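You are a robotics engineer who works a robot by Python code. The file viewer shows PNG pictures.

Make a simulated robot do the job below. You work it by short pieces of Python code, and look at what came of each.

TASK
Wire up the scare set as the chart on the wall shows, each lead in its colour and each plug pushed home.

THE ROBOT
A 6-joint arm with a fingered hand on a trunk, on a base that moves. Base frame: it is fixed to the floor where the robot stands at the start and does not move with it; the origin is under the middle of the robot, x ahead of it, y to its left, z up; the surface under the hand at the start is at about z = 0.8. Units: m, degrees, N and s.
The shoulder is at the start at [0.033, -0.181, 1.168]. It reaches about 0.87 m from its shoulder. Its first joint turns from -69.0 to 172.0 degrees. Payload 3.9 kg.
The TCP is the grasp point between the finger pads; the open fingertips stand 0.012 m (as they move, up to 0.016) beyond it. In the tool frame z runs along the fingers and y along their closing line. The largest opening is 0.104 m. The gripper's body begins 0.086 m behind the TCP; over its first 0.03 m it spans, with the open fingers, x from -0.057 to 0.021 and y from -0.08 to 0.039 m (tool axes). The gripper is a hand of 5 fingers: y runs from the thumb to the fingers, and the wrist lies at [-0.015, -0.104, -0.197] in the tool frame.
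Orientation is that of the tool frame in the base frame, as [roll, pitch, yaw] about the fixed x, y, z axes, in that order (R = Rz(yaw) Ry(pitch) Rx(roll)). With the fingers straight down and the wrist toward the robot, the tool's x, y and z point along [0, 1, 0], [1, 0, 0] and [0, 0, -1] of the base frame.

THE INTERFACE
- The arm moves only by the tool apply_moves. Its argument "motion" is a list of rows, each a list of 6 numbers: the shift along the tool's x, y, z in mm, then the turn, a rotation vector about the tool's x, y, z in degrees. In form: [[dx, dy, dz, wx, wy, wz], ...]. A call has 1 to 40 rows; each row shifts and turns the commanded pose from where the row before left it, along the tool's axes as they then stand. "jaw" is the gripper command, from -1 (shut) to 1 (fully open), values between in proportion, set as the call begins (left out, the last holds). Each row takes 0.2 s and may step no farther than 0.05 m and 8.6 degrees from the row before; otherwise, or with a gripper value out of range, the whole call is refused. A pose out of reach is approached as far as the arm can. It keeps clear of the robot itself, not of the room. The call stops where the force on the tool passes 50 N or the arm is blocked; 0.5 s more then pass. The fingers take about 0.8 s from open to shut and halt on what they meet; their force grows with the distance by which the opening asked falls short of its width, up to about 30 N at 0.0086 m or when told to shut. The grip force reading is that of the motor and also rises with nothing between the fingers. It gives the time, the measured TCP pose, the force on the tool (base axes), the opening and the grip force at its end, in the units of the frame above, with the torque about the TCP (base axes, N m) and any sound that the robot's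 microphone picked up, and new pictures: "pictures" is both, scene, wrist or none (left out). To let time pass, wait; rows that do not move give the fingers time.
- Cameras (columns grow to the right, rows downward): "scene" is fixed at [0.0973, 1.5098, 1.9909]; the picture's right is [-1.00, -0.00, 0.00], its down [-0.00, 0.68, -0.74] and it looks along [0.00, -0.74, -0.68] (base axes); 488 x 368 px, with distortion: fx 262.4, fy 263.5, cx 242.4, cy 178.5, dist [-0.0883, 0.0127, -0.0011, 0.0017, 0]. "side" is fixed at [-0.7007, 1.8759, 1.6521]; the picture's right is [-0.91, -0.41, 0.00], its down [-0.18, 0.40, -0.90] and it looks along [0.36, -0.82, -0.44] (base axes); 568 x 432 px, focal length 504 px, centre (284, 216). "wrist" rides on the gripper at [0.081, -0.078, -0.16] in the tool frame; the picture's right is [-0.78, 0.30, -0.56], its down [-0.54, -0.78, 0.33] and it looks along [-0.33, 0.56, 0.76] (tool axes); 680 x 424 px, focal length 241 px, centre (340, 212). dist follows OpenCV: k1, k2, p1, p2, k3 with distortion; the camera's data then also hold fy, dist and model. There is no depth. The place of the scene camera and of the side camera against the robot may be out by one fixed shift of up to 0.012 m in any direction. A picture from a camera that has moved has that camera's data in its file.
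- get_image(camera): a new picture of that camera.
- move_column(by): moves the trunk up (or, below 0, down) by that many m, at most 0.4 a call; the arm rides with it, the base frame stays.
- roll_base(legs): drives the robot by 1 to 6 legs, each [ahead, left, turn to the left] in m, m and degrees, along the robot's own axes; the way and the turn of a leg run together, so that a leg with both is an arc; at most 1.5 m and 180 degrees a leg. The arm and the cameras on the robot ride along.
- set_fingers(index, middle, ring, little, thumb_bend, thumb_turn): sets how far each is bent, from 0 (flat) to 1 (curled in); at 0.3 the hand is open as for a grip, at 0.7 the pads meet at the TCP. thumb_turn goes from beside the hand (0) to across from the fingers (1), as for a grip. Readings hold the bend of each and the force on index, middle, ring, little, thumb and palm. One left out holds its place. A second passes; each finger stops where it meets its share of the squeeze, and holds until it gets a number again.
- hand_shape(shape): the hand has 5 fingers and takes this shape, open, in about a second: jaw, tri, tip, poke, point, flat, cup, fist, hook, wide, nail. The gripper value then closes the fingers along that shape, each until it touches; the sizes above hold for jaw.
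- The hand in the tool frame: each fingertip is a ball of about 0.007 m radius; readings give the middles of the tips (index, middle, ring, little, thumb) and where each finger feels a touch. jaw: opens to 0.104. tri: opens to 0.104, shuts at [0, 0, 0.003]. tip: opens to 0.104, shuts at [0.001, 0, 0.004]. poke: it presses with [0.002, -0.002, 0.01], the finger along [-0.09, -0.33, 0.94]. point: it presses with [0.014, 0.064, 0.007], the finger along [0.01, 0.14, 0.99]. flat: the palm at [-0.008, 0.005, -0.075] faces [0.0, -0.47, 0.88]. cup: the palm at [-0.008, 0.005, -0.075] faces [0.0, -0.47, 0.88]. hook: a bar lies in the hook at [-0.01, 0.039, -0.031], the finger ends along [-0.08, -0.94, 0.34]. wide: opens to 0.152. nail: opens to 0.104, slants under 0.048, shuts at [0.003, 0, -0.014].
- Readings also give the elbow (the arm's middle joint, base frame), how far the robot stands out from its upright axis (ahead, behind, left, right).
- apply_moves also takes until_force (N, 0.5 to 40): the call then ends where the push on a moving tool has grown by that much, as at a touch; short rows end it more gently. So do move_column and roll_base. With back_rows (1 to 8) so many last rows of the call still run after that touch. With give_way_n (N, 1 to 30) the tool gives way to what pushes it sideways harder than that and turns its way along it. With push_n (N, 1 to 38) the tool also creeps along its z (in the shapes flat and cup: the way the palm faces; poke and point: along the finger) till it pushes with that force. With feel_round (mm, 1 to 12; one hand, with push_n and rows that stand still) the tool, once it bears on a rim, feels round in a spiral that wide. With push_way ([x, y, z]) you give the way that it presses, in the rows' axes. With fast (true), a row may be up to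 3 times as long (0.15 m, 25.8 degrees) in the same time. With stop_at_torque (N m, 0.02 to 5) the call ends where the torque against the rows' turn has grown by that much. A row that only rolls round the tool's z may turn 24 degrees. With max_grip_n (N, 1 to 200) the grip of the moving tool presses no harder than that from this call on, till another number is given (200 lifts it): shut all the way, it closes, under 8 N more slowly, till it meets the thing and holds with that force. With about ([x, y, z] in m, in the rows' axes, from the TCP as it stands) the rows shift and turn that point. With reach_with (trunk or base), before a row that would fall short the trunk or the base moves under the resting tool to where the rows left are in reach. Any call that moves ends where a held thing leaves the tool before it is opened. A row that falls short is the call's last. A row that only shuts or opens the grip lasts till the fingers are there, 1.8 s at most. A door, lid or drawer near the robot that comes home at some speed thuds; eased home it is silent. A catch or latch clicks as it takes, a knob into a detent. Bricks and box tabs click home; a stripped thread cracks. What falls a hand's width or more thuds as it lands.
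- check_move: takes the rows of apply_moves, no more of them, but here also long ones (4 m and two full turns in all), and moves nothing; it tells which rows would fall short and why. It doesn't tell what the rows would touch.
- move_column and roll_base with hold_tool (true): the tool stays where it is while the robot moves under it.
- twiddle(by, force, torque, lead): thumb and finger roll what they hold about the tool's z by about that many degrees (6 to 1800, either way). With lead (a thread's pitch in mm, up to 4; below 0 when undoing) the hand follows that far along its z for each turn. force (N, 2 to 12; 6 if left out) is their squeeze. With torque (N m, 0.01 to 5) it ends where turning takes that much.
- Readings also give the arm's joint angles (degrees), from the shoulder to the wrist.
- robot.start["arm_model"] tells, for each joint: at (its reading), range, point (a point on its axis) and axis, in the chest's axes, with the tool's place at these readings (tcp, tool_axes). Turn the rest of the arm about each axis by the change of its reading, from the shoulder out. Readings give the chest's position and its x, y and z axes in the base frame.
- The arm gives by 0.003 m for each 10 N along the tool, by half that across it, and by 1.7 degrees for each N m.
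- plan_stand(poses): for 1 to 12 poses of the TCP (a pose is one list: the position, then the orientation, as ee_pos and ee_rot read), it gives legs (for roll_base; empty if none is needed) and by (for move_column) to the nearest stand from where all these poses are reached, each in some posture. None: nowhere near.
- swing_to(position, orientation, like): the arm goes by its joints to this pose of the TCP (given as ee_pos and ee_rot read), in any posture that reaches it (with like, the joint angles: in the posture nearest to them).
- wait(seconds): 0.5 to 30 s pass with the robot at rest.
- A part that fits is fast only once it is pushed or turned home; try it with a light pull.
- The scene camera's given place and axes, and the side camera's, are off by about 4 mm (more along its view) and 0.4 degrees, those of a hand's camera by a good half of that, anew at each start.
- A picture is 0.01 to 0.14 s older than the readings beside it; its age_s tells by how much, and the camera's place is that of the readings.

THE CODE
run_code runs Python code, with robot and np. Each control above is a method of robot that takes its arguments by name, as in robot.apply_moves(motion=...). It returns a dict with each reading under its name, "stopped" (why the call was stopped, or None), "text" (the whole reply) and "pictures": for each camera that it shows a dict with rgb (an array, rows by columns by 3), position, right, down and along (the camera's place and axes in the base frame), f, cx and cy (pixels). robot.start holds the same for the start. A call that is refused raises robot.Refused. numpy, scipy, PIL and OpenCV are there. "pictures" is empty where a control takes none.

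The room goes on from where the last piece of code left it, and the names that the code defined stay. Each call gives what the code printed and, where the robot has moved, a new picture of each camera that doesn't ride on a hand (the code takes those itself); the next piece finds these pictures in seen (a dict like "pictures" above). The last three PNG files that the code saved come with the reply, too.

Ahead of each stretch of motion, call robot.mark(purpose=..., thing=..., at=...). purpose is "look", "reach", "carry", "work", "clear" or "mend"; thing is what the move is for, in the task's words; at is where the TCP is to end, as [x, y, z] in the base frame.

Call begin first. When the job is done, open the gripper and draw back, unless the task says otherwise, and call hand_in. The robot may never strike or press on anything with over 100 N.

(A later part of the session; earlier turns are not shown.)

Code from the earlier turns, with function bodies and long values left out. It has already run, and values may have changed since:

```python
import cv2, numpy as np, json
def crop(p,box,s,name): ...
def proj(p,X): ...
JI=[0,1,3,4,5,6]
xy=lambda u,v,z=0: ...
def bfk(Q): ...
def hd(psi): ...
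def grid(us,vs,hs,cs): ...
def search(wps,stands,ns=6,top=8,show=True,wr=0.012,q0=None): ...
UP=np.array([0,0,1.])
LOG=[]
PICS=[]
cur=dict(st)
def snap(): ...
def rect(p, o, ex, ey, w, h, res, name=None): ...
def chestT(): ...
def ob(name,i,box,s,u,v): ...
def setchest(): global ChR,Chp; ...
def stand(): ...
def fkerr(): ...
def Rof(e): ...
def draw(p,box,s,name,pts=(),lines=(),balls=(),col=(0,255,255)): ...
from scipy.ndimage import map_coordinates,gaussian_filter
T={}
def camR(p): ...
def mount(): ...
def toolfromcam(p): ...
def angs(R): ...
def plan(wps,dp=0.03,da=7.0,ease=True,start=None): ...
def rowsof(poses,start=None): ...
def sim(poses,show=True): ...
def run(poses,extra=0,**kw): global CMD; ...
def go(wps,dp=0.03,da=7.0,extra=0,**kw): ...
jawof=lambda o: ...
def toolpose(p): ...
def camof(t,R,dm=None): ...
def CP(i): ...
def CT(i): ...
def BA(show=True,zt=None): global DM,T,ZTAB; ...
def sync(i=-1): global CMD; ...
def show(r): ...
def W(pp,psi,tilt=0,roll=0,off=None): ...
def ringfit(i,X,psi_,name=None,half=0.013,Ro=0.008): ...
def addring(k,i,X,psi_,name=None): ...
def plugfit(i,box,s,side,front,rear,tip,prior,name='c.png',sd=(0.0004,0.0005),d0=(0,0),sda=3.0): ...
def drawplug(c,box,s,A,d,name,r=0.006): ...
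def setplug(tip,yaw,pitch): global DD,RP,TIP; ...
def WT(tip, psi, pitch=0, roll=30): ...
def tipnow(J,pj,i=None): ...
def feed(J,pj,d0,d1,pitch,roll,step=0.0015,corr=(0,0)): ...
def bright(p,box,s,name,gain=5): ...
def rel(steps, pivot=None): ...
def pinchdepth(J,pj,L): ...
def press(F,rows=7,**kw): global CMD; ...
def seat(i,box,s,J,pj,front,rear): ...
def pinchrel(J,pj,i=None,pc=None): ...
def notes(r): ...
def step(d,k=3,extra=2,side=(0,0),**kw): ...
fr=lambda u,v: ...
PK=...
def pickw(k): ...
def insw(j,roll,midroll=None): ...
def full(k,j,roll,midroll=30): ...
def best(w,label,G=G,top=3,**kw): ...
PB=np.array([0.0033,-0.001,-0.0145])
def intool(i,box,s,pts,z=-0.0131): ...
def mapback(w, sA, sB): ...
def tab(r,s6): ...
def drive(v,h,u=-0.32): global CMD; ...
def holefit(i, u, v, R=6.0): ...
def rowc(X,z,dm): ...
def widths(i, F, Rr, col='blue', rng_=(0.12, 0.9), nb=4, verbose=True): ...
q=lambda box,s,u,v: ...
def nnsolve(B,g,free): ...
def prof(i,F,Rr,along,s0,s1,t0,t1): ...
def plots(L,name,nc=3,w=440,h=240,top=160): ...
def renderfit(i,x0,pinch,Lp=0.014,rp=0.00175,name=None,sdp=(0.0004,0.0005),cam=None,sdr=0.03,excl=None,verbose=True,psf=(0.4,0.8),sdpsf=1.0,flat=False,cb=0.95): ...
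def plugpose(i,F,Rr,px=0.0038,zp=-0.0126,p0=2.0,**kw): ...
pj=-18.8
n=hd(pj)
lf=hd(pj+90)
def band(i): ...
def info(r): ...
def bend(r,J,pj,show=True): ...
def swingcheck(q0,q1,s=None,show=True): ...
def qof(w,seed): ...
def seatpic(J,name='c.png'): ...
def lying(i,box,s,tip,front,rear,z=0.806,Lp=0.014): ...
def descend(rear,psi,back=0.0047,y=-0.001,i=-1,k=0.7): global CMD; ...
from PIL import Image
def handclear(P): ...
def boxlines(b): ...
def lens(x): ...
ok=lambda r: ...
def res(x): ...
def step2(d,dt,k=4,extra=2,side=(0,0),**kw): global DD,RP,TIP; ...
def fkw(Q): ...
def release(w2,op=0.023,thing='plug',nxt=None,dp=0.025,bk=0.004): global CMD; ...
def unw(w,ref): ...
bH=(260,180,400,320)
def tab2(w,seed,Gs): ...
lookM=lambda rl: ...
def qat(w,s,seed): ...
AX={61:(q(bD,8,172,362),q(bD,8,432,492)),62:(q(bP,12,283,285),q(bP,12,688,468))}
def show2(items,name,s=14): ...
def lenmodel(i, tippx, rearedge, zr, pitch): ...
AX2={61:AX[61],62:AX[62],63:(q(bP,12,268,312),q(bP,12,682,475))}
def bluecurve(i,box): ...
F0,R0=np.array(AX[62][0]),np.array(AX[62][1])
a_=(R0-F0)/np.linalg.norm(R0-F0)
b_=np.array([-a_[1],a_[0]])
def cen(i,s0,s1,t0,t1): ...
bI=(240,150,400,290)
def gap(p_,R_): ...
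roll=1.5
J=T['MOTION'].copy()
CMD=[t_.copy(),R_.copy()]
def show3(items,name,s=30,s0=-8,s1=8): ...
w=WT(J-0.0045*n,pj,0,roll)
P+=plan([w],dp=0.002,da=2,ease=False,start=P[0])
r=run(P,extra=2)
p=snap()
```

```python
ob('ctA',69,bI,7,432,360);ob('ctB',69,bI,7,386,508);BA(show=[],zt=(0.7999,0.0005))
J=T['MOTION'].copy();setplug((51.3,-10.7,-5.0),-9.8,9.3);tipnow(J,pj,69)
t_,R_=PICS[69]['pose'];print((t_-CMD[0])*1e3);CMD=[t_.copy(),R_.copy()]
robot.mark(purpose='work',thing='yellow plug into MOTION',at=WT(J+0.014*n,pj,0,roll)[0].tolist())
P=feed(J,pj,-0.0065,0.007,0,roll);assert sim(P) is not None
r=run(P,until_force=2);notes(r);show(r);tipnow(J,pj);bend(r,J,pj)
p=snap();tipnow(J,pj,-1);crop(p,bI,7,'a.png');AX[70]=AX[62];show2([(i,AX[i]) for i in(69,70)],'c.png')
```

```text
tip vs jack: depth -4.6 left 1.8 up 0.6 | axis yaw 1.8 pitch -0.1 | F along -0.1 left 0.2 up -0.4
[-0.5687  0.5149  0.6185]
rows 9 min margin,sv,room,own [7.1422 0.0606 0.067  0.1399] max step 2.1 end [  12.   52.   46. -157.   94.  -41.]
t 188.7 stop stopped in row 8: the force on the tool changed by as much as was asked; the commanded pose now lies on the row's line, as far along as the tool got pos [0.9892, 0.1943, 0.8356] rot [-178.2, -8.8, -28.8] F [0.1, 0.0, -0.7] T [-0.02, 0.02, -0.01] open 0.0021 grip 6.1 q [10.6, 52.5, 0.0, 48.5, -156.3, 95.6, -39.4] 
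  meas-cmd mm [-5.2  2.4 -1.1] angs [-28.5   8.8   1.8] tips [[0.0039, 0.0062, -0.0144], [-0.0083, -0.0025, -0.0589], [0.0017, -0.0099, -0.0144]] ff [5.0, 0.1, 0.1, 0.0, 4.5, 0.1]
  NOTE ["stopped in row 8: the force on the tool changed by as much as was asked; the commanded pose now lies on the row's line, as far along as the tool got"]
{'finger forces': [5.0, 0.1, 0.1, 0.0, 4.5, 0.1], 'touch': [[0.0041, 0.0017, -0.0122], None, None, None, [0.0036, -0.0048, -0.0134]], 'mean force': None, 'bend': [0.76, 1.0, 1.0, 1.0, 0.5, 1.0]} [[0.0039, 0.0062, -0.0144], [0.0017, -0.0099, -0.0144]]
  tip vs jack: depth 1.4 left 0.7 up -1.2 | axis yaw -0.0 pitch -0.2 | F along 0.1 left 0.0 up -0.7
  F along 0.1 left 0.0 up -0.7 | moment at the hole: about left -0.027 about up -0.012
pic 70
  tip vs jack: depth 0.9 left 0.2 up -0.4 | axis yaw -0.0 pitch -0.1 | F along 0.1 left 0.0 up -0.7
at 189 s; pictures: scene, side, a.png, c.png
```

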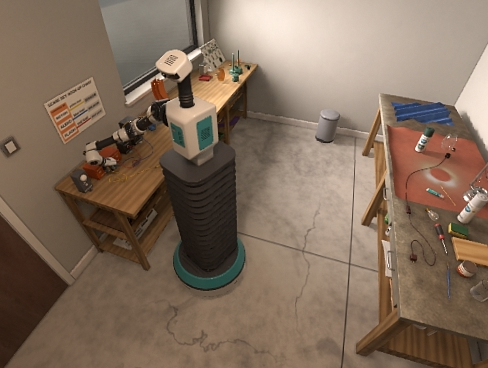

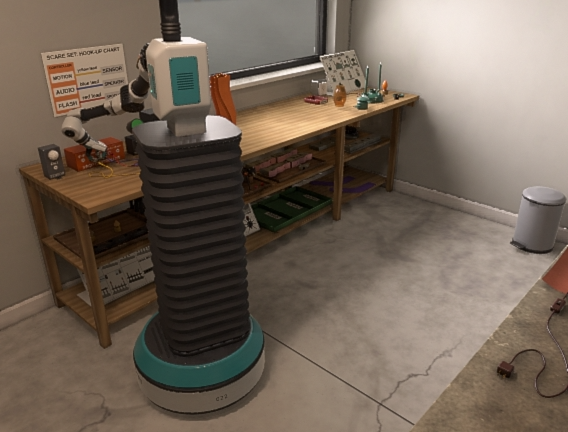

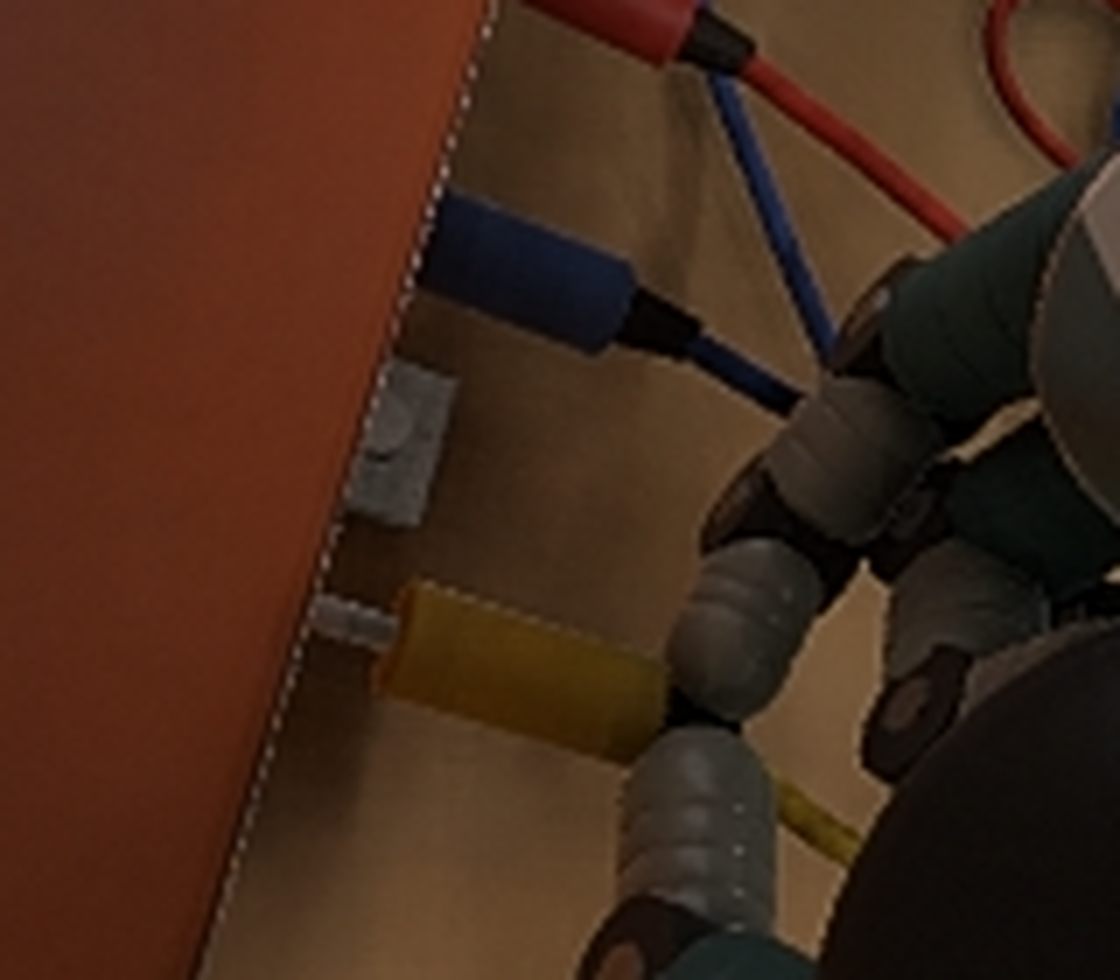

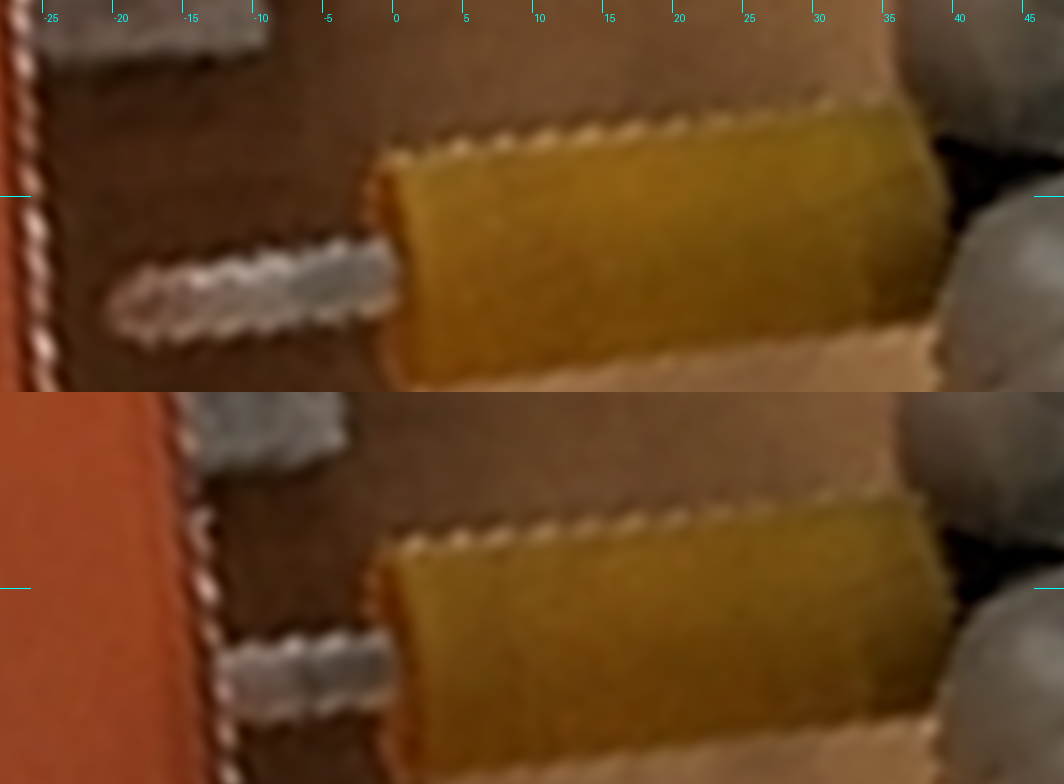

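```python
ob('ctA',70,bI,7,462,380);ob('ctB',70,bI,7,418,528);BA(show=[],zt=(0.7999,0.0005));tipnow(J,pj,70);sync(70)
r=step(0.0055,k=4,extra=3,side=(0.1,0.5));show(r);tipnow(J,pj);bend(r,J,pj)
p=snap();tipnow(J,pj,-1);crop(p,bI,7,'a.png');AX[71]=AX[62];show2([(i,AX[i]) for i in(70,71)],'c.png')
```

```text
tip vs jack: depth 1.4 left 0.1 up -0.5 | axis yaw 0.0 pitch -0.1 | F along 0.1 left 0.0 up -0.7
t 190.1 stop None pos [0.9939, 0.1937, 0.8363] rot [-178.1, -8.8, -28.8] F [-3.8, 1.5, -0.6] T [-0.03, -0.06, 0.02] open 0.0021 grip 6.3 q [12.3, 52.2, 0.0, 46.3, -157.4, 94.8, -40.6] 
  meas-cmd mm [-0.4  1.7 -0.5] angs [-28.5   8.8   1.9] tips [[0.0039, 0.0062, -0.0144], [-0.0083, -0.0025, -0.0589], [0.0017, -0.0099, -0.0144]] ff [5.3, 0.0, 0.1, 0.1, 4.7, 0.0]
  touch [[0.0037, 0.0025, -0.0129], None, None, None, [0.0032, -0.0047, -0.013]]
{'finger forces': [5.3, 0.0, 0.1, 0.1, 4.7, 0.0], 'touch': [[0.0037, 0.0025, -0.0129], None, None, None, [0.0032, -0.0047, -0.013]], 'mean force': [-3.32, 1.09, -0.1], 'bend': [0.76, 1.0, 1.0, 1.0, 0.5, 1.0]} [[0.0039, 0.0062, -0.0144], [0.0017, -0.0099, -0.0144]]
  tip vs jack: depth 6.0 left 1.6 up -0.5 | axis yaw -0.0 pitch -0.2 | F along -3.5 left -0.0 up -0.1
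  F along -4.1 left 0.2 up -0.6 | moment at the hole: about left -0.041 about up 0.010
pic 71
  tip vs jack: depth 5.4 left 0.6 up -0.1 | axis yaw 0.0 pitch -0.1 | F along -3.5 left -0.0 up -0.1
at 190 s; pictures: scene, side, a.png, c.png
```

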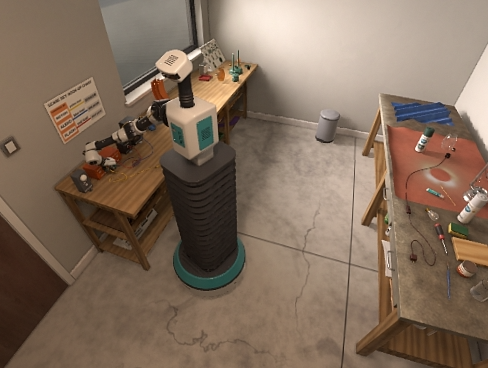

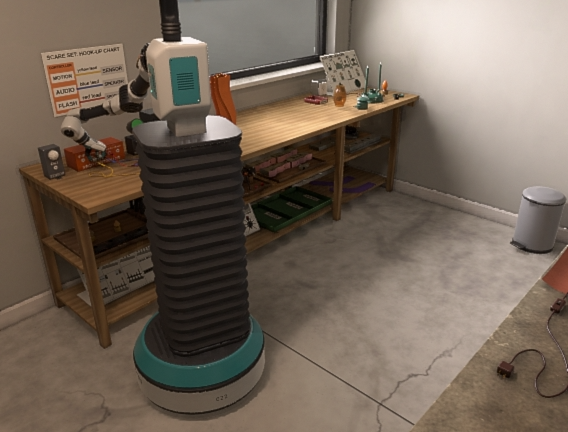

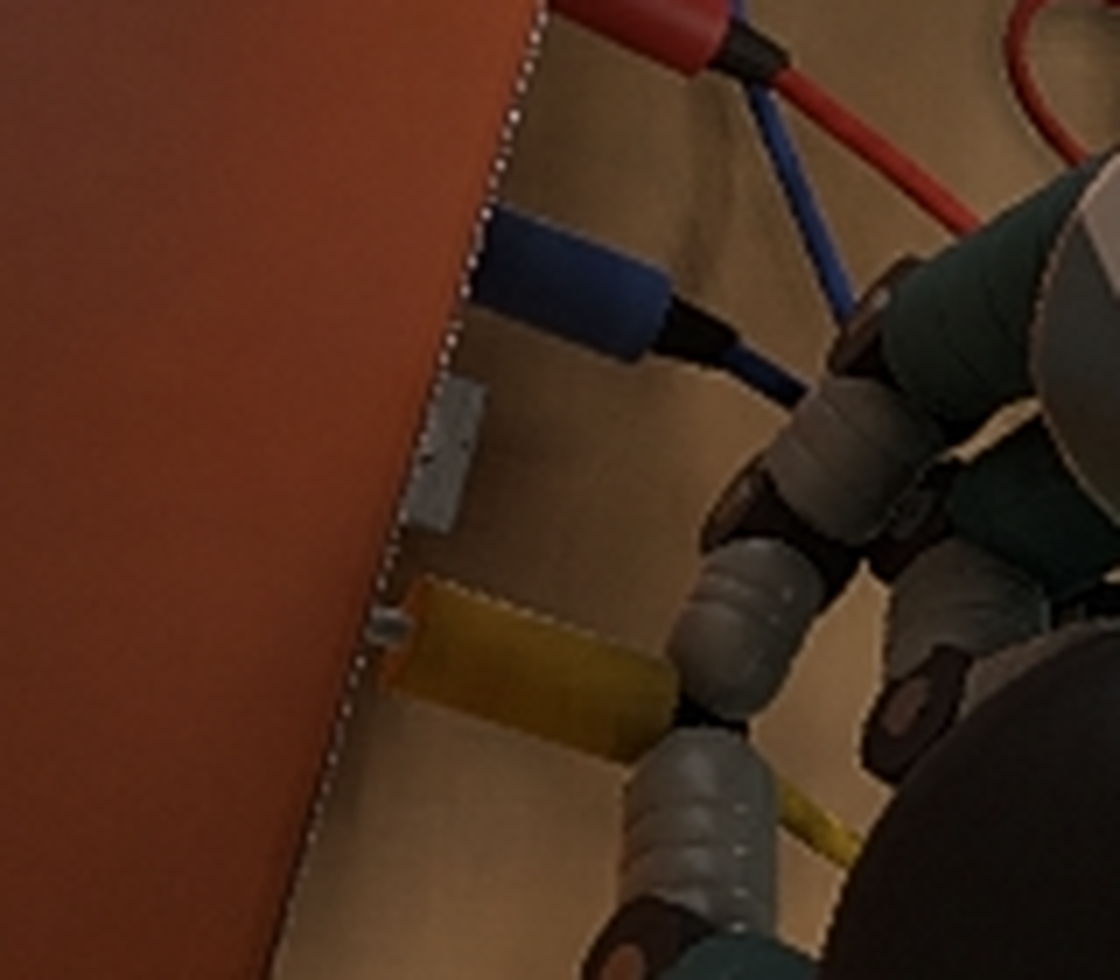

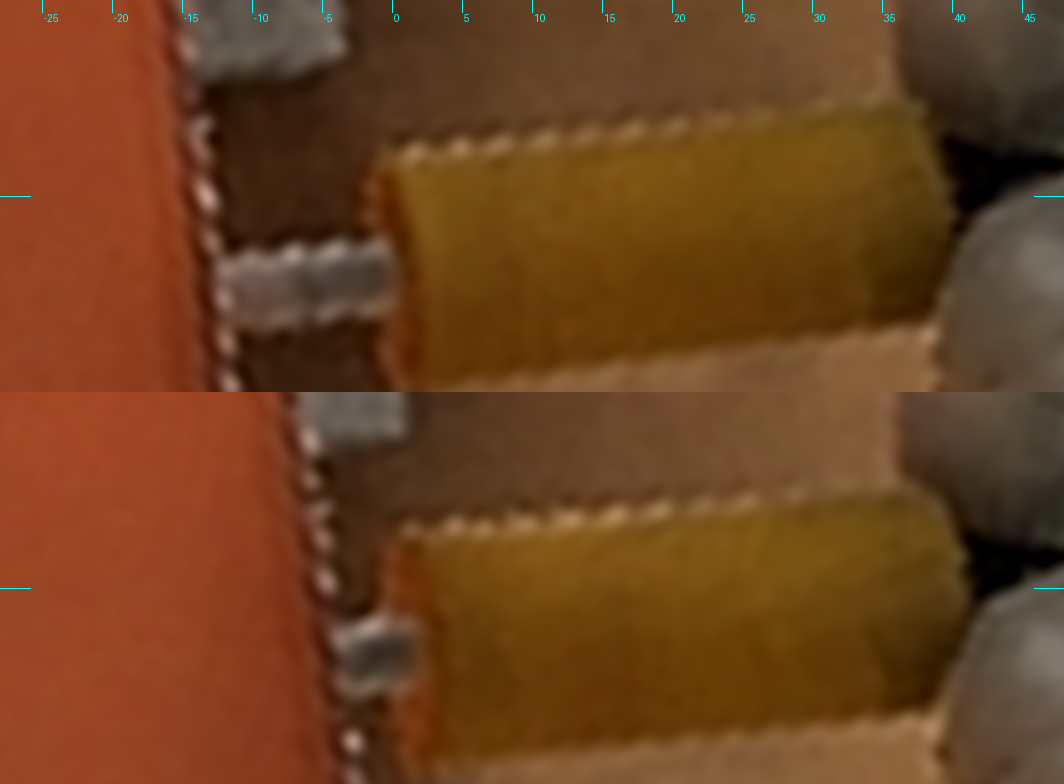

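```python
r=step2(0.008,1.5,k=4,side=(0.0,1.0),jaw=-1,max_grip_n=12);show(r);tipnow(J,pj);M=bend(r,J,pj)
if 'snap' not in r['text'] and abs(M@lf)<0.12 and abs(M[2])<0.12 and np.array(r['mean force'])@n>-13:
    r=step2(0.0055,1.0,k=3,side=(0.5,1.3));show(r);tipnow(J,pj);bend(r,J,pj)
p=snap();tipnow(J,pj,-1);crop(p,bI,7,'a.png')
```

```text
t 191.4 stop None pos [0.9996, 0.1913, 0.8378] rot [-177.8, -10.4, -29.0] F [-7.9, 1.3, -0.1] T [-0.02, -0.08, -0.02] open 0.0011 grip 12.3 q [12.7, 52.1, 0.0, 45.9, -158.4, 93.9, -39.9] 
  meas-cmd mm [-2.6  2.   0. ] angs [-28.6  10.4   2.2] tips [[0.0039, 0.0062, -0.0144], [-0.0083, -0.0025, -0.0589], [0.0005, -0.0087, -0.0164]] ff [11.2, 0.1, 0.0, 0.0, 8.5, 0.1]
  touch [[0.004, 0.002, -0.0127], None, None, None, [0.0033, -0.0055, -0.0127]]
{'finger forces': [11.2, 0.1, 0.0, 0.0, 8.5, 0.1], 'touch': [[0.004, 0.002, -0.0127], None, None, None, [0.0033, -0.0055, -0.0127]], 'mean force': [-7.21, 2.26, -0.3], 'bend': [0.76, 1.0, 1.0, 1.0, 0.5, 1.0]} [[0.0039, 0.0062, -0.0144], [0.0005, -0.0087, -0.0164]]
  tip vs jack: depth 11.8 left 1.1 up 1.2 | axis yaw -0.1 pitch -0.0 | F along -7.6 left -0.2 up -0.3
  F along -7.9 left -1.3 up -0.1 | moment at the hole: about left 0.010 about up 0.033
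t 192.5 stop None pos [1.0045, 0.1892, 0.8372] rot [-177.9, -11.4, -29.2] F [-8.9, 1.9, -1.6] T [-0.03, -0.08, -0.03] open 0.0011 grip 12.4 q [13.9, 51.8, 0.0, 44.6, -160.0, 93.3, -39.8] 
  meas-cmd mm [-3.3  1.3 -1.8] angs [-28.8  11.4   2.1] tips [[0.0039, 0.0062, -0.0144], [-0.0083, -0.0025, -0.0589], [0.0005, -0.0087, -0.0164]] ff [13.7, 0.1, 0.0, 0.1, 9.0, 0.1]
  touch [[0.0047, 0.0028, -0.0111], None, None, None, [0.0025, -0.0055, -0.0123]]
  NOTE ['heard: snap']
{'finger forces': [13.7, 0.1, 0.0, 0.1, 9.0, 0.1], 'touch': [[0.0047, 0.0028, -0.0111], None, None, None, [0.0025, -0.0055, -0.0123]], 'mean force': [-9.68, 1.98, -1.49], 'bend': [0.76, 1.0, 1.0, 1.0, 0.5, 1.0]} [[0.0039, 0.0062, -0.0144], [0.0005, -0.0087, -0.0164]]
  tip vs jack: depth 16.9 left 0.6 up 0.6 | axis yaw -0.3 pitch -0.0 | F along -9.8 left -1.2 up -1.5
  F along -9.0 left -1.1 up -1.6 | moment at the hole: about left -0.032 about up 0.003
pic 72
  tip vs jack: depth 16.3 left -0.1 up 1.9 | axis yaw -0.3 pitch -0.1 | F along -9.8 left -1.2 up -1.5
at 193 s; pictures: scene, side, a.png
```

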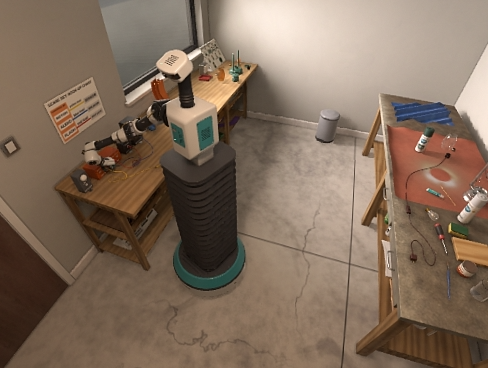

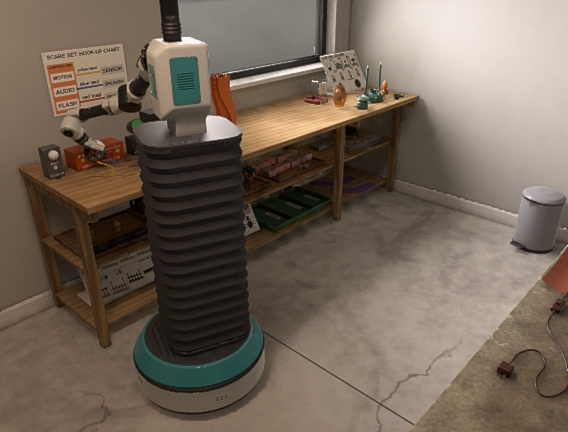

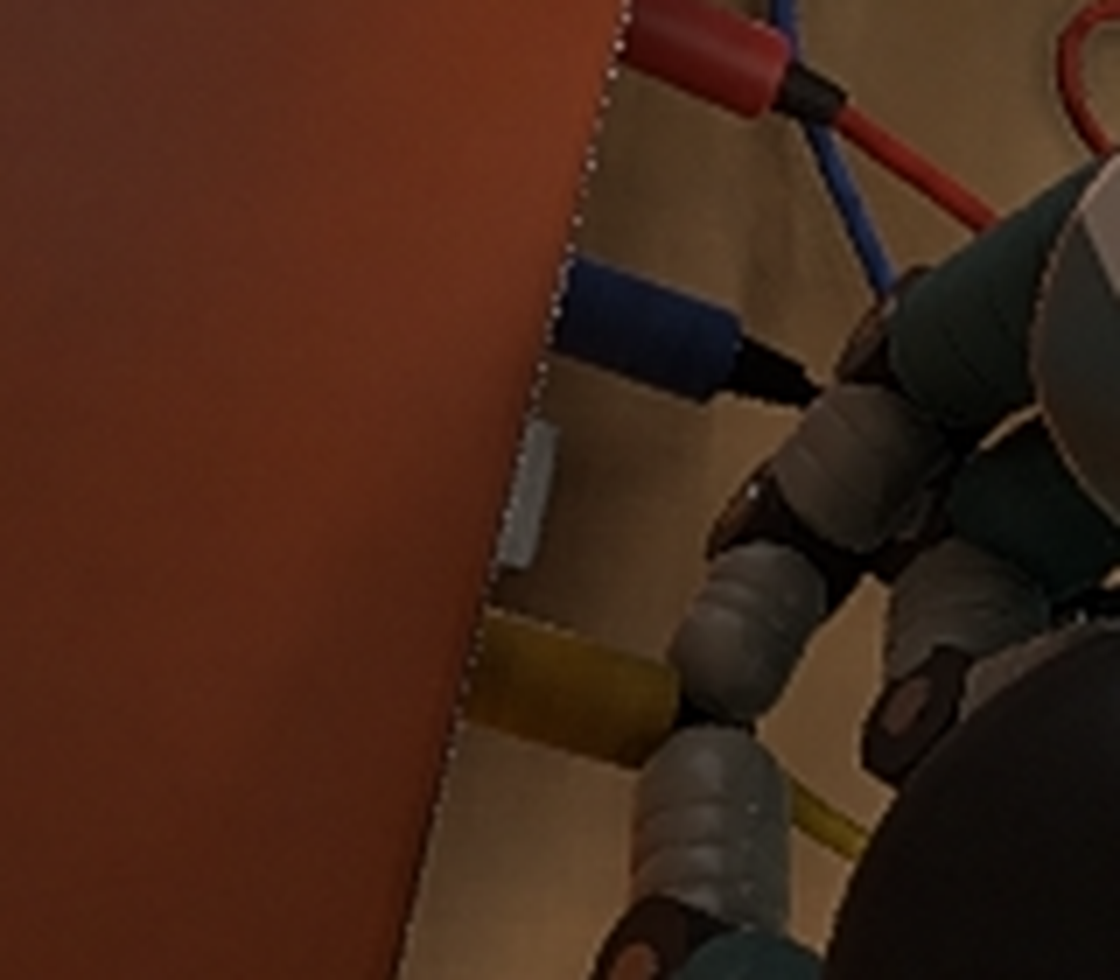

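```python
robot.mark(purpose='work',thing='yellow plug in MOTION, light pull',at=(CMD[0]-0.0072*n).tolist())
r=step(-0.0075,k=4,side=(-0.3,-1));tipnow(J,pj);show(r)
ry1,py1=PK['y1'];print(proj(CP(65),ry1),proj(CP(65),ry1+0.028*hd(py1)));draw(CP(65),(470,185,530,225),16,'a.png',lines=[np.array([ry1,ry1+0.028*hd(py1)])])
Gs=grid([-0.32],np.arange(0.36,0.50,0.02),[30,33,36,39,42],[0])
B_=tab2(pickw('y1'),[-20,58,0,82,-85,78,75],Gs)
for k in sorted(B_):print(k[1:],B_[k][0].round(3),B_[k][1][JI].round())
JS=T['SENS'];Gs=grid([-0.32],np.arange(0.60,0.76,0.03),[36,39,42,45,48],[0])
lookS=[W(JS-0.15*n+0.03*UP,pj-4,5,28,PB),W(JS-0.08*n,pj-7,4,28,PB),W(JS-0.022*n,pj-8,8,28,PB)]
A_=tab2(lookS,[-20,68,0,82,-115,78,-25],Gs)
for k in sorted(A_):print(k[1:],A_[k][0].round(3),A_[k][1][JI].round(),A_[k][2][JI].round())
```

```text
t 193.8 stop None pos [1.0035, 0.1898, 0.8367] rot [-177.9, -11.5, -29.1] F [2.3, -0.6, -0.5] T [0.0, 0.06, -0.02] open 0.0009 grip 11.8 q [12.4, 52.1, 0.0, 46.7, -159.0, 93.8, -38.8] 
  meas-cmd mm [ 2.9 -0.2 -1.3] angs [-28.7  11.5   2.1] tips [[0.0039, 0.0062, -0.0144], [-0.0083, -0.0025, -0.0589], [0.0022, -0.0098, -0.0147]] ff [9.4, 0.0, 0.1, 0.0, 9.2, 0.1]
  touch [[0.004, 0.002, -0.0133], None, None, None, [0.0036, -0.0049, -0.0118]]
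  tip vs jack: depth 15.8 left 0.9 up 0.2 | axis yaw -0.2 pitch 0.1 | F along 2.5 left -0.2 up -0.1
{'finger forces': [9.4, 0.0, 0.1, 0.0, 9.2, 0.1], 'touch': [[0.004, 0.002, -0.0133], None, None, None, [0.0036, -0.0049, -0.0118]], 'mean force': [2.29, -0.97, -0.1], 'bend': [0.76, 1.0, 1.0, 1.0, 0.5, 1.0]} [[0.0039, 0.0062, -0.0144], [0.0022, -0.0098, -0.0147]]
[495.9499 209.1742] [503.4656 202.207 ]
(np.float64(0.36), 30) [31.552  0.093  0.104  0.107] [ -7.  44.  81. -98.  83.  77.]
(np.float64(0.36), 33) [36.426  0.087  0.104  0.113] [-12.  48.  82. -93.  78.  77.]
(np.float64(0.36), 36) [40.616  0.079  0.104  0.119] [-18.  52.  84. -87.  73.  77.]
(np.float64(0.36), 39) [41.384  0.069  0.104  0.125] [-25.  57.  85. -80.  66.  76.]
(np.float64(0.36), 42) [33.422  0.057  0.104  0.13 ] [-33.  62.  87. -72.  59.  74.]
(np.float64(0.38), 30) [33.759  0.088  0.104  0.112] [-10.  47.  82. -95.  81.  75.]
(np.float64(0.38), 33) [38.168  0.081  0.104  0.118] [-16.  51.  83. -89.  76.  75.]
(np.float64(0.38), 36) [42.077  0.072  0.104  0.124] [-22.  55.  84. -82.  69.  75.]
(np.float64(0.38), 39) [36.01   0.061  0.104  0.129] [-30.  60.  86. -75.  62.  73.]
(np.float64(0.38), 42) [26.942  0.046  0.104  0.134] [-39.  66.  88. -65.  54.  69.]
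(np.float64(0.4), 30) [35.49   0.083  0.104  0.116] [-14.  50.  82. -91.  79.  73.]
(np.float64(0.4), 33) [39.488  0.074  0.104  0.122] [-20.  54.  83. -85.  73.  73.]
(np.float64(0.4), 36) [38.652  0.064  0.104  0.128] [-27.  59.  85. -77.  66.  71.]
(np.float64(0.4), 39) [29.987  0.051  0.104  0.133] [-36.  64.  86. -69.  58.  69.]
(np.float64(0.4), 42) [19.173  0.032  0.104  0.137] [-47.  70.  89. -56.  49.  63.]
(np.float64(0.42), 30) [36.872  0.077  0.104  0.121] [-18.  53.  82. -87.  76.  71.]
(np.float64(0.42), 33) [40.845  0.067  0.104  0.127] [-25.  58.  84. -80.  70.  70.]
(np.float64(0.42), 36) [33.161  0.055  0.104  0.132] [-33.  63.  85. -72.  62.  68.]
(np.float64(0.42), 39) [23.172  0.039  0.104  0.137] [-43.  68.  87. -61.  54.  63.]
(np.float64(0.42), 42) [6.743 0.007 0.104 0.141] [-59.  79.  91. -39.  41.  50.]
(np.float64(0.44), 30) [38.071  0.07   0.104  0.125] [-22.  56.  82. -82.  74.  68.]
(np.float64(0.44), 33) [36.391  0.059  0.104  0.131] [-30.  61.  84. -75.  67.  67.]
(np.float64(0.44), 36) [27.059  0.045  0.104  0.136] [-39.  66.  86. -65.  58.  63.]
(np.float64(0.44), 39) [14.376  0.022  0.104  0.14 ] [-52.  74.  88. -50.  48.  55.]
(np.float64(0.46), 30) [39.261  0.063  0.104  0.129] [-26.  59.  82. -78.  71.  65.]
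(np.float64(0.46), 33) [30.864  0.05   0.104  0.134] [-35.  65.  84. -69.  63.  63.]
(np.float64(0.46), 36) [19.822  0.032  0.104  0.139] [-46.  71.  86. -57.  54.  57.]
(np.float64(0.48), 30) [34.822  0.055  0.104  0.133] [-31.  63.  82. -73.  68.  62.]
(np.float64(0.48), 33) [24.762  0.04   0.104  0.138] [-41.  68.  84. -62.  59.  58.]
(np.float64(0.48), 36) [9.33  0.012 0.104 0.142] [-57.  77.  87. -44.  47.  47.]
(np.float64(0.5), 30) [29.535  0.047  0.104  0.136] [-36.  66.  82. -67.  65.  57.]
(np.float64(0.5), 33) [17.361  0.027  0.104  0.141] [-49.  73.  84. -54.  55.  51.]
(np.float64(0.6), 39) [1.741 0.044 0.048 0.109] [  11.   40.   78. -149.   97.  -34.] [  38.   37.   31. -162.   77.  -49.]
(np.float64(0.6), 42) [6.638 0.052 0.048 0.117] [   7.   45.   79. -144.   94.  -31.] [  33.   41.   35. -157.   78.  -48.]
(np.float64(0.6), 45) [11.787  0.057  0.048  0.124] [   2.   49.   80. -138.   92.  -27.] [  28.   44.   38. -152.   78.  -46.]
(np.float64(0.6), 48) [17.265  0.061  0.048  0.131] [  -3.   54.   81. -133.   88.  -23.] [  22.   48.   40. -147.   78.  -44.]
(np.float64(0.63), 36) [1.87  0.048 0.048 0.108] [  10.   41.   79. -149.   97.  -36.] [  37.   37.   33. -162.   78.  -51.]
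(np.float64(0.63), 39) [6.659 0.056 0.048 0.116] [   6.   45.   80. -144.   94.  -33.] [  32.   40.   37. -157.   78.  -49.]
(np.float64(0.63), 42) [11.72   0.061  0.048  0.124] [   1.   50.   81. -138.   91.  -29.] [  27.   44.   40. -152.   79.  -48.]
(np.float64(0.63), 45) [17.114  0.064  0.048  0.131] [  -4.   55.   82. -133.   87.  -25.] [  22.   47.   42. -147.   78.  -46.]
(np.float64(0.63), 48) [22.896  0.065  0.048  0.138] [ -10.   60.   83. -127.   83.  -22.] [  16.   51.   44. -141.   77.  -43.]
(np.float64(0.66), 36) [6.477 0.058 0.048 0.115] [   5.   45.   81. -144.   94.  -35.] [  31.   40.   38. -158.   79.  -52.]
(np.float64(0.66), 39) [11.464  0.063  0.048  0.123] [   1.   50.   82. -138.   91.  -31.] [  26.   43.   41. -153.   79.  -50.]
(np.float64(0.66), 42) [16.784  0.066  0.048  0.13 ] [  -5.   55.   83. -133.   87.  -28.] [  21.   47.   43. -147.   78.  -48.]
(np.float64(0.66), 45) [22.485  0.067  0.048  0.137] [ -11.   60.   84. -127.   82.  -24.] [  16.   51.   45. -142.   77.  -45.]
(np.float64(0.66), 48) [28.621  0.065  0.048  0.143] [ -19.   66.   84. -120.   76.  -20.] [  10.   54.   47. -135.   75.  -43.]
(np.float64(0.69), 36) [11.04   0.064  0.048  0.122] [   0.   50.   83. -138.   90.  -34.] [  26.   43.   42. -153.   79.  -52.]
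(np.float64(0.69), 39) [16.29   0.067  0.048  0.129] [  -5.   55.   84. -133.   86.  -30.] [  21.   47.   44. -148.   78.  -50.]
(np.float64(0.69), 42) [21.915  0.068  0.048  0.136] [ -12.   60.   84. -126.   81.  -26.] [  16.   50.   46. -142.   77.  -48.]
(np.float64(0.69), 45) [27.966  0.064  0.048  0.142] [ -19.   66.   85. -120.   75.  -22.] [  10.   54.   47. -136.   75.  -46.]
(np.float64(0.69), 48) [34.505  0.049  0.048  0.148] [ -29.   73.   85. -112.   67.  -18.] [   3.   57.   49. -129.   73.  -43.]
(np.float64(0.72), 36) [15.637  0.067  0.048  0.128] [  -6.   55.   84. -133.   86.  -33.] [  22.   46.   44. -148.   78.  -53.]
(np.float64(0.72), 39) [21.187  0.068  0.048  0.135] [ -12.   61.   84. -126.   81.  -29.] [  16.   50.   46. -143.   77.  -50.]
(np.float64(0.72), 42) [27.155  0.064  0.048  0.142] [ -20.   67.   85. -120.   74.  -25.] [  11.   53.   47. -137.   75.  -48.]
(np.float64(0.72), 45) [33.602  0.048  0.048  0.148] [ -30.   74.   86. -112.   66.  -21.] [   4.   57.   49. -130.   73.  -46.]
(np.float64(0.72), 48) [20.525  0.017  0.048  0.153] [ -45.   85.   86. -100.   51.  -16.] [  -3.   60.   50. -123.   70.  -44.]
(np.float64(0.75), 36) [20.295  0.068  0.048  0.134] [ -12.   61.   84. -126.   80.  -32.] [  17.   49.   45. -144.   76.  -53.]
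(np.float64(0.75), 39) [26.182  0.064  0.048  0.141] [ -20.   67.   85. -120.   74.  -28.] [  12.   53.   47. -138.   75.  -51.]
(np.float64(0.75), 42) [32.537  0.048  0.048  0.147] [ -30.   74.   85. -112.   65.  -23.] [   5.   56.   48. -131.   73.  -49.]
(np.float64(0.75), 45) [19.635  0.015  0.048  0.152] [ -46.   86.   86. -100.   50.  -19.] [  -2.   60.   49. -125.   70.  -47.]
at 194 s; pictures: scene, side, a.png
```

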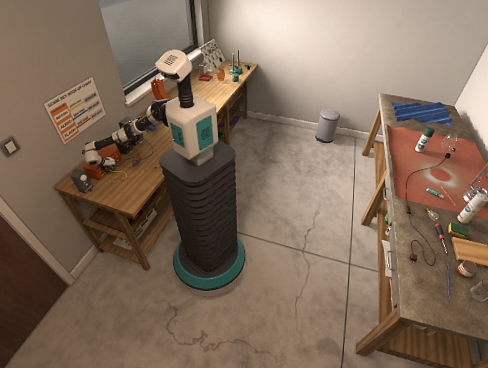

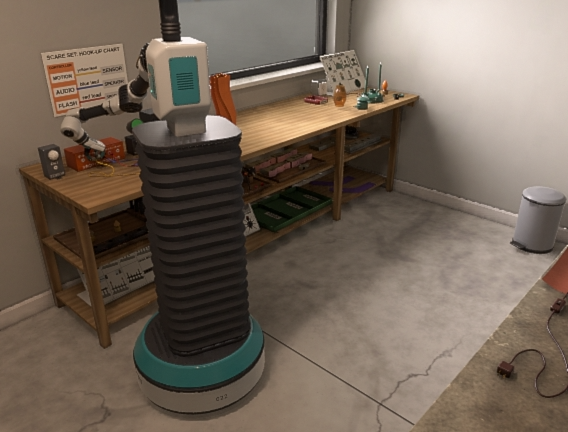

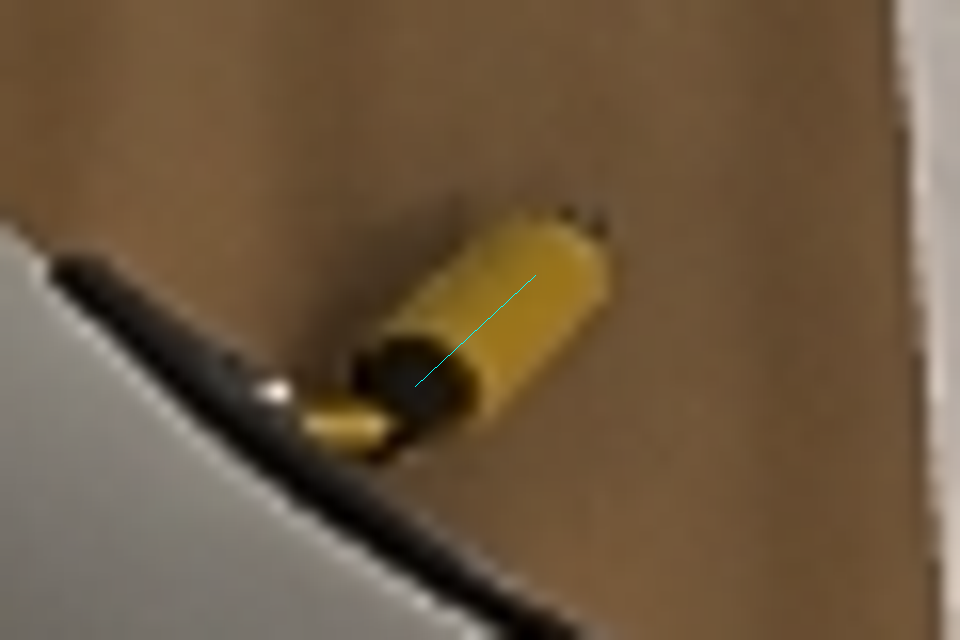

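```python
v_,h_=0.44,33
sB=np.array([*xy(-0.32,v_)[:2],h_,0]);pk=ry1-0.0052*hd(py1);hov=W(pk+0.032*UP,py1,0,-1,PB)
v1=W(xy(0.315,0.548,0.895),pj-16,9,8,PB);pre=W(xy(0.205,0.615,0.90),-75,2,14,PB)
p_,R_=np.array(cur['ee_pos']),Rof(cur['ee_rot']);P=plan([(p_-0.024*R_[:,2]-0.004*n,*angs(R_)),v1,pre],start=(p_,R_));Q=sim(P)
rr=search([mapback(pre,sB,stand()),hov],[sB],q0=Q[-1]);assert rr and rr[0][4][0]>8
r=release([v1,pre],op=0.016,thing='yellow plug in MOTION',dp=0.028);notes(r);show(r)
assert r['stopped'] is None
robot.mark(purpose='reach',thing='second yellow plug',at=hov[0].tolist())
r=drive(v_,h_)
r=go([hov],jaw=jawof(0.019));notes(r);show(r)
p=snap();crop(p,bH,8,'a.png');Image.fromarray(p['rgb']).resize((1360,848),Image.LANCZOS).save('b.png')
```

```text
rows 10 min margin,sv,room,own [7.2801 0.0641 0.0727 0.1421] max step 9.8 end [  -6.   57.   78. -114.  100.   25.]
1.00 uv [-0.32  0.44] [33.  0.] [  -6   57   78 -114  100   25] [-23  52  76 -82  72  63] [15.008  0.073  0.096  0.14 ]
rows 13 min margin,sv,room,own [4.27   0.0595 0.0625 0.1388] max step 9.1 end [  -6.   57.   78. -114.  100.   25.]
t 197.4 stop None pos [0.8673, 0.3266, 0.8882] rot [-166.2, -2.1, -75.4] F [0.0, 0.5, 0.2] T [0.02, 0.0, -0.05] open 0.0158 grip 0.0 q [-5.8, 57.2, 0.0, 79.8, -113.3, 100.4, 26.5] 
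  meas-cmd mm [-2.6  0.3  2.6] angs [-74.9   2.2  13.8] tips [[0.0034, 0.0155, -0.0129], [-0.0085, -0.0038, -0.0467], [0.0018, -0.016, -0.015]] ff [0.1, 0.0, 0.0, 0.0, 0.0, 0.0]
{'finger forces': [0.1, 0.0, 0.0, 0.0, 0.0, 0.0], 'touch': None, 'mean force': None, 'bend': [0.73, 0.93, 0.95, 0.96, 0.5, 1.0]} [[0.0034, 0.0155, -0.0129], [0.0018, -0.016, -0.015]]
t 199.4 stop None pos [0.7851, 0.0745, 0.8879] rot [-166.0, -1.9, -91.9] F [-0.4, -0.5, 0.6] T [0.01, -0.04, 0.02] open 0.0158 grip 0.1 q [-5.9, 57.3, 0.0, 79.7, -113.3, 100.3, 26.3] 
  stand [-0.3188  0.4364] 33.0 meas-cmd [-1.9  2.5  2.3] ff [0.0, 0.1, 0.0, 0.0, 0.0, 0.1]
rows 10 min margin,sv,room,own [15.1695  0.0741  0.0956  0.1392] max step 5.2 end [-23.  52.  76. -83.  72.  63.]
t 202.3 stop None pos [0.7007, 0.1276, 0.8256] rot [179.3, -0.3, -149.9] F [-0.5, 0.1, 0.6] T [0.02, 0.0, -0.01] open 0.0189 grip 0.0 q [-23.5, 52.7, 0.0, 77.9, -82.7, 71.1, 64.6] 
  meas-cmd mm [-2.5  2.6  2.1] angs [-149.9    0.3   -0.7] tips [[0.0031, 0.0156, -0.0144], [-0.0085, -0.0038, -0.0467], [0.0016, -0.0164, -0.0157]] ff [0.1, 0.0, 0.0, 0.0, 0.1, 0.0]
{'finger forces': [0.1, 0.0, 0.0, 0.0, 0.1, 0.0], 'touch': None, 'mean force': None, 'bend': [0.73, 0.93, 0.95, 0.96, 0.5, 1.0]} [[0.0031, 0.0156, -0.0144], [0.0016, -0.0164, -0.0157]]
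pic 73
at 202 s; pictures: scene, side, a.png, b.png
```

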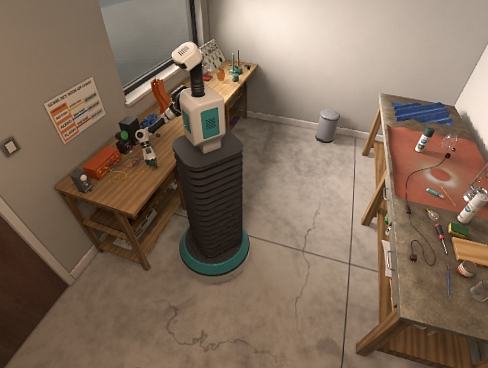

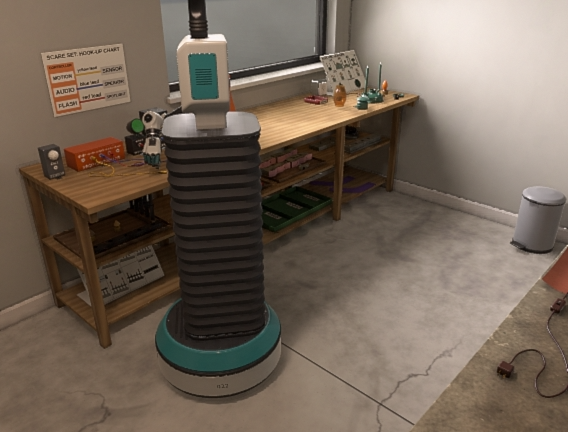

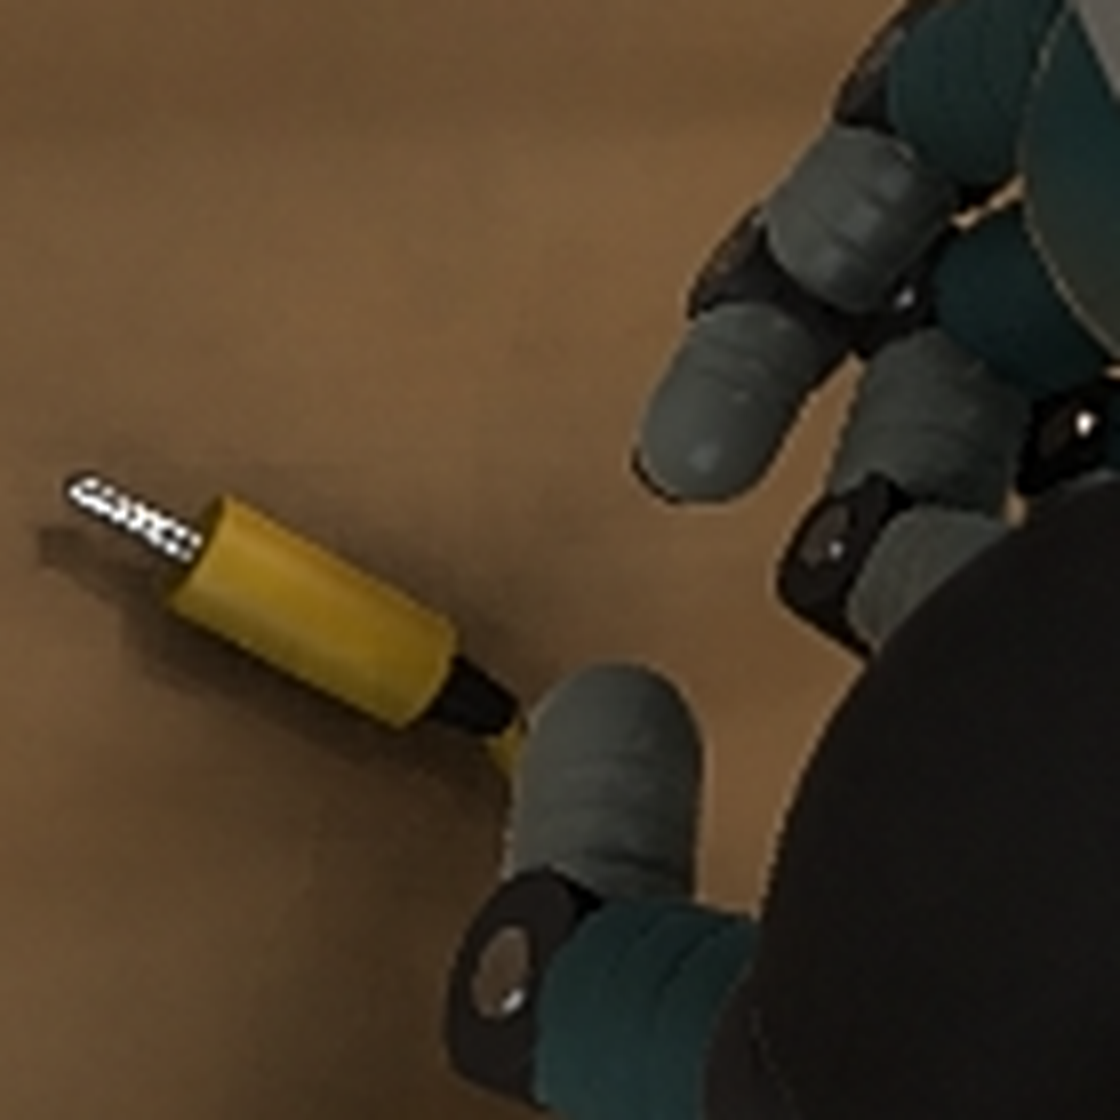

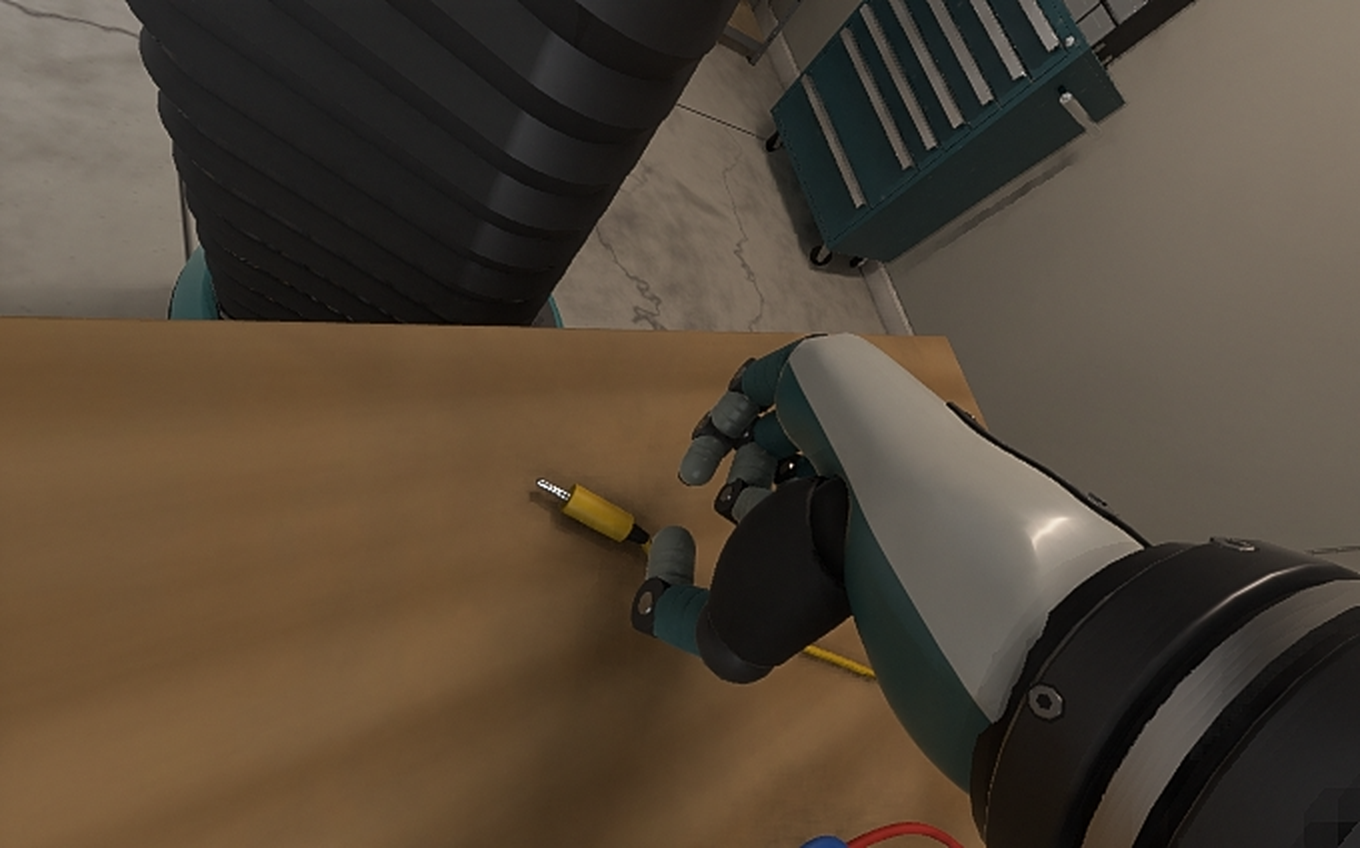

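```python
rear,psi=lying(73,bH,8,(62,481),(198,551),(431,684))
robot.mark(purpose='reach',thing='second yellow plug',at=[*(rear-0.008*hd(psi))[:2],0.792])
r=descend(rear,psi,back=0.0047,y=-0.0018,k=0.9)
```

```text
rear [0.6969 0.1191 0.806 ] heading -149.2 pin,body 0.015 0.0283
rows 5 min margin,sv,room,own [40.9235  0.079   0.1065  0.1304] max step 2.0 end [-19.  47.  70. -87.  74.  59.]
t 203.7 stop None pos [0.7034, 0.1261, 0.7942] rot [179.2, -0.3, -149.3] F [0.6, 0.8, -0.7] T [0.0, -0.02, 0.0] open 0.0189 grip 0.0 q [-18.5, 47.3, 0.0, 70.3, -87.7, 74.0, 59.9] 
  meas-cmd mm [ 0.7  1.1 -1.3] angs [-149.3    0.3   -0.8] tips [[0.0031, 0.0156, -0.0144], [-0.0085, -0.0038, -0.0467], [0.0016, -0.0164, -0.0157]] ff [0.1, 0.1, 0.1, 0.0, 0.1, 0.1]
t 205.0 stop None pos [0.7047, 0.1258, 0.793] rot [179.2, -0.1, -149.3] F [-0.5, 0.1, 3.8] T [-0.02, -0.01, 0.01] open 0.0191 grip 0.1 q [-18.1, 47.0, 0.0, 69.8, -88.0, 74.2, 59.5] 
{'finger forces': [2.2, 0.1, 0.0, 0.0, 1.3, 0.0], 'touch': [[0.0059, 0.0121, -0.0065], None, None, None, [0.0022, -0.0175, -0.0078]], 'mean force': [0.03, -0.3, 2.02], 'bend': [0.73, 0.93, 0.95, 0.96, 0.5, 1.0]} [[0.0031, 0.0156, -0.0144], [0.0016, -0.0164, -0.0157]]
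pic 74
at 205 s; pictures: scene, side, a.png
```

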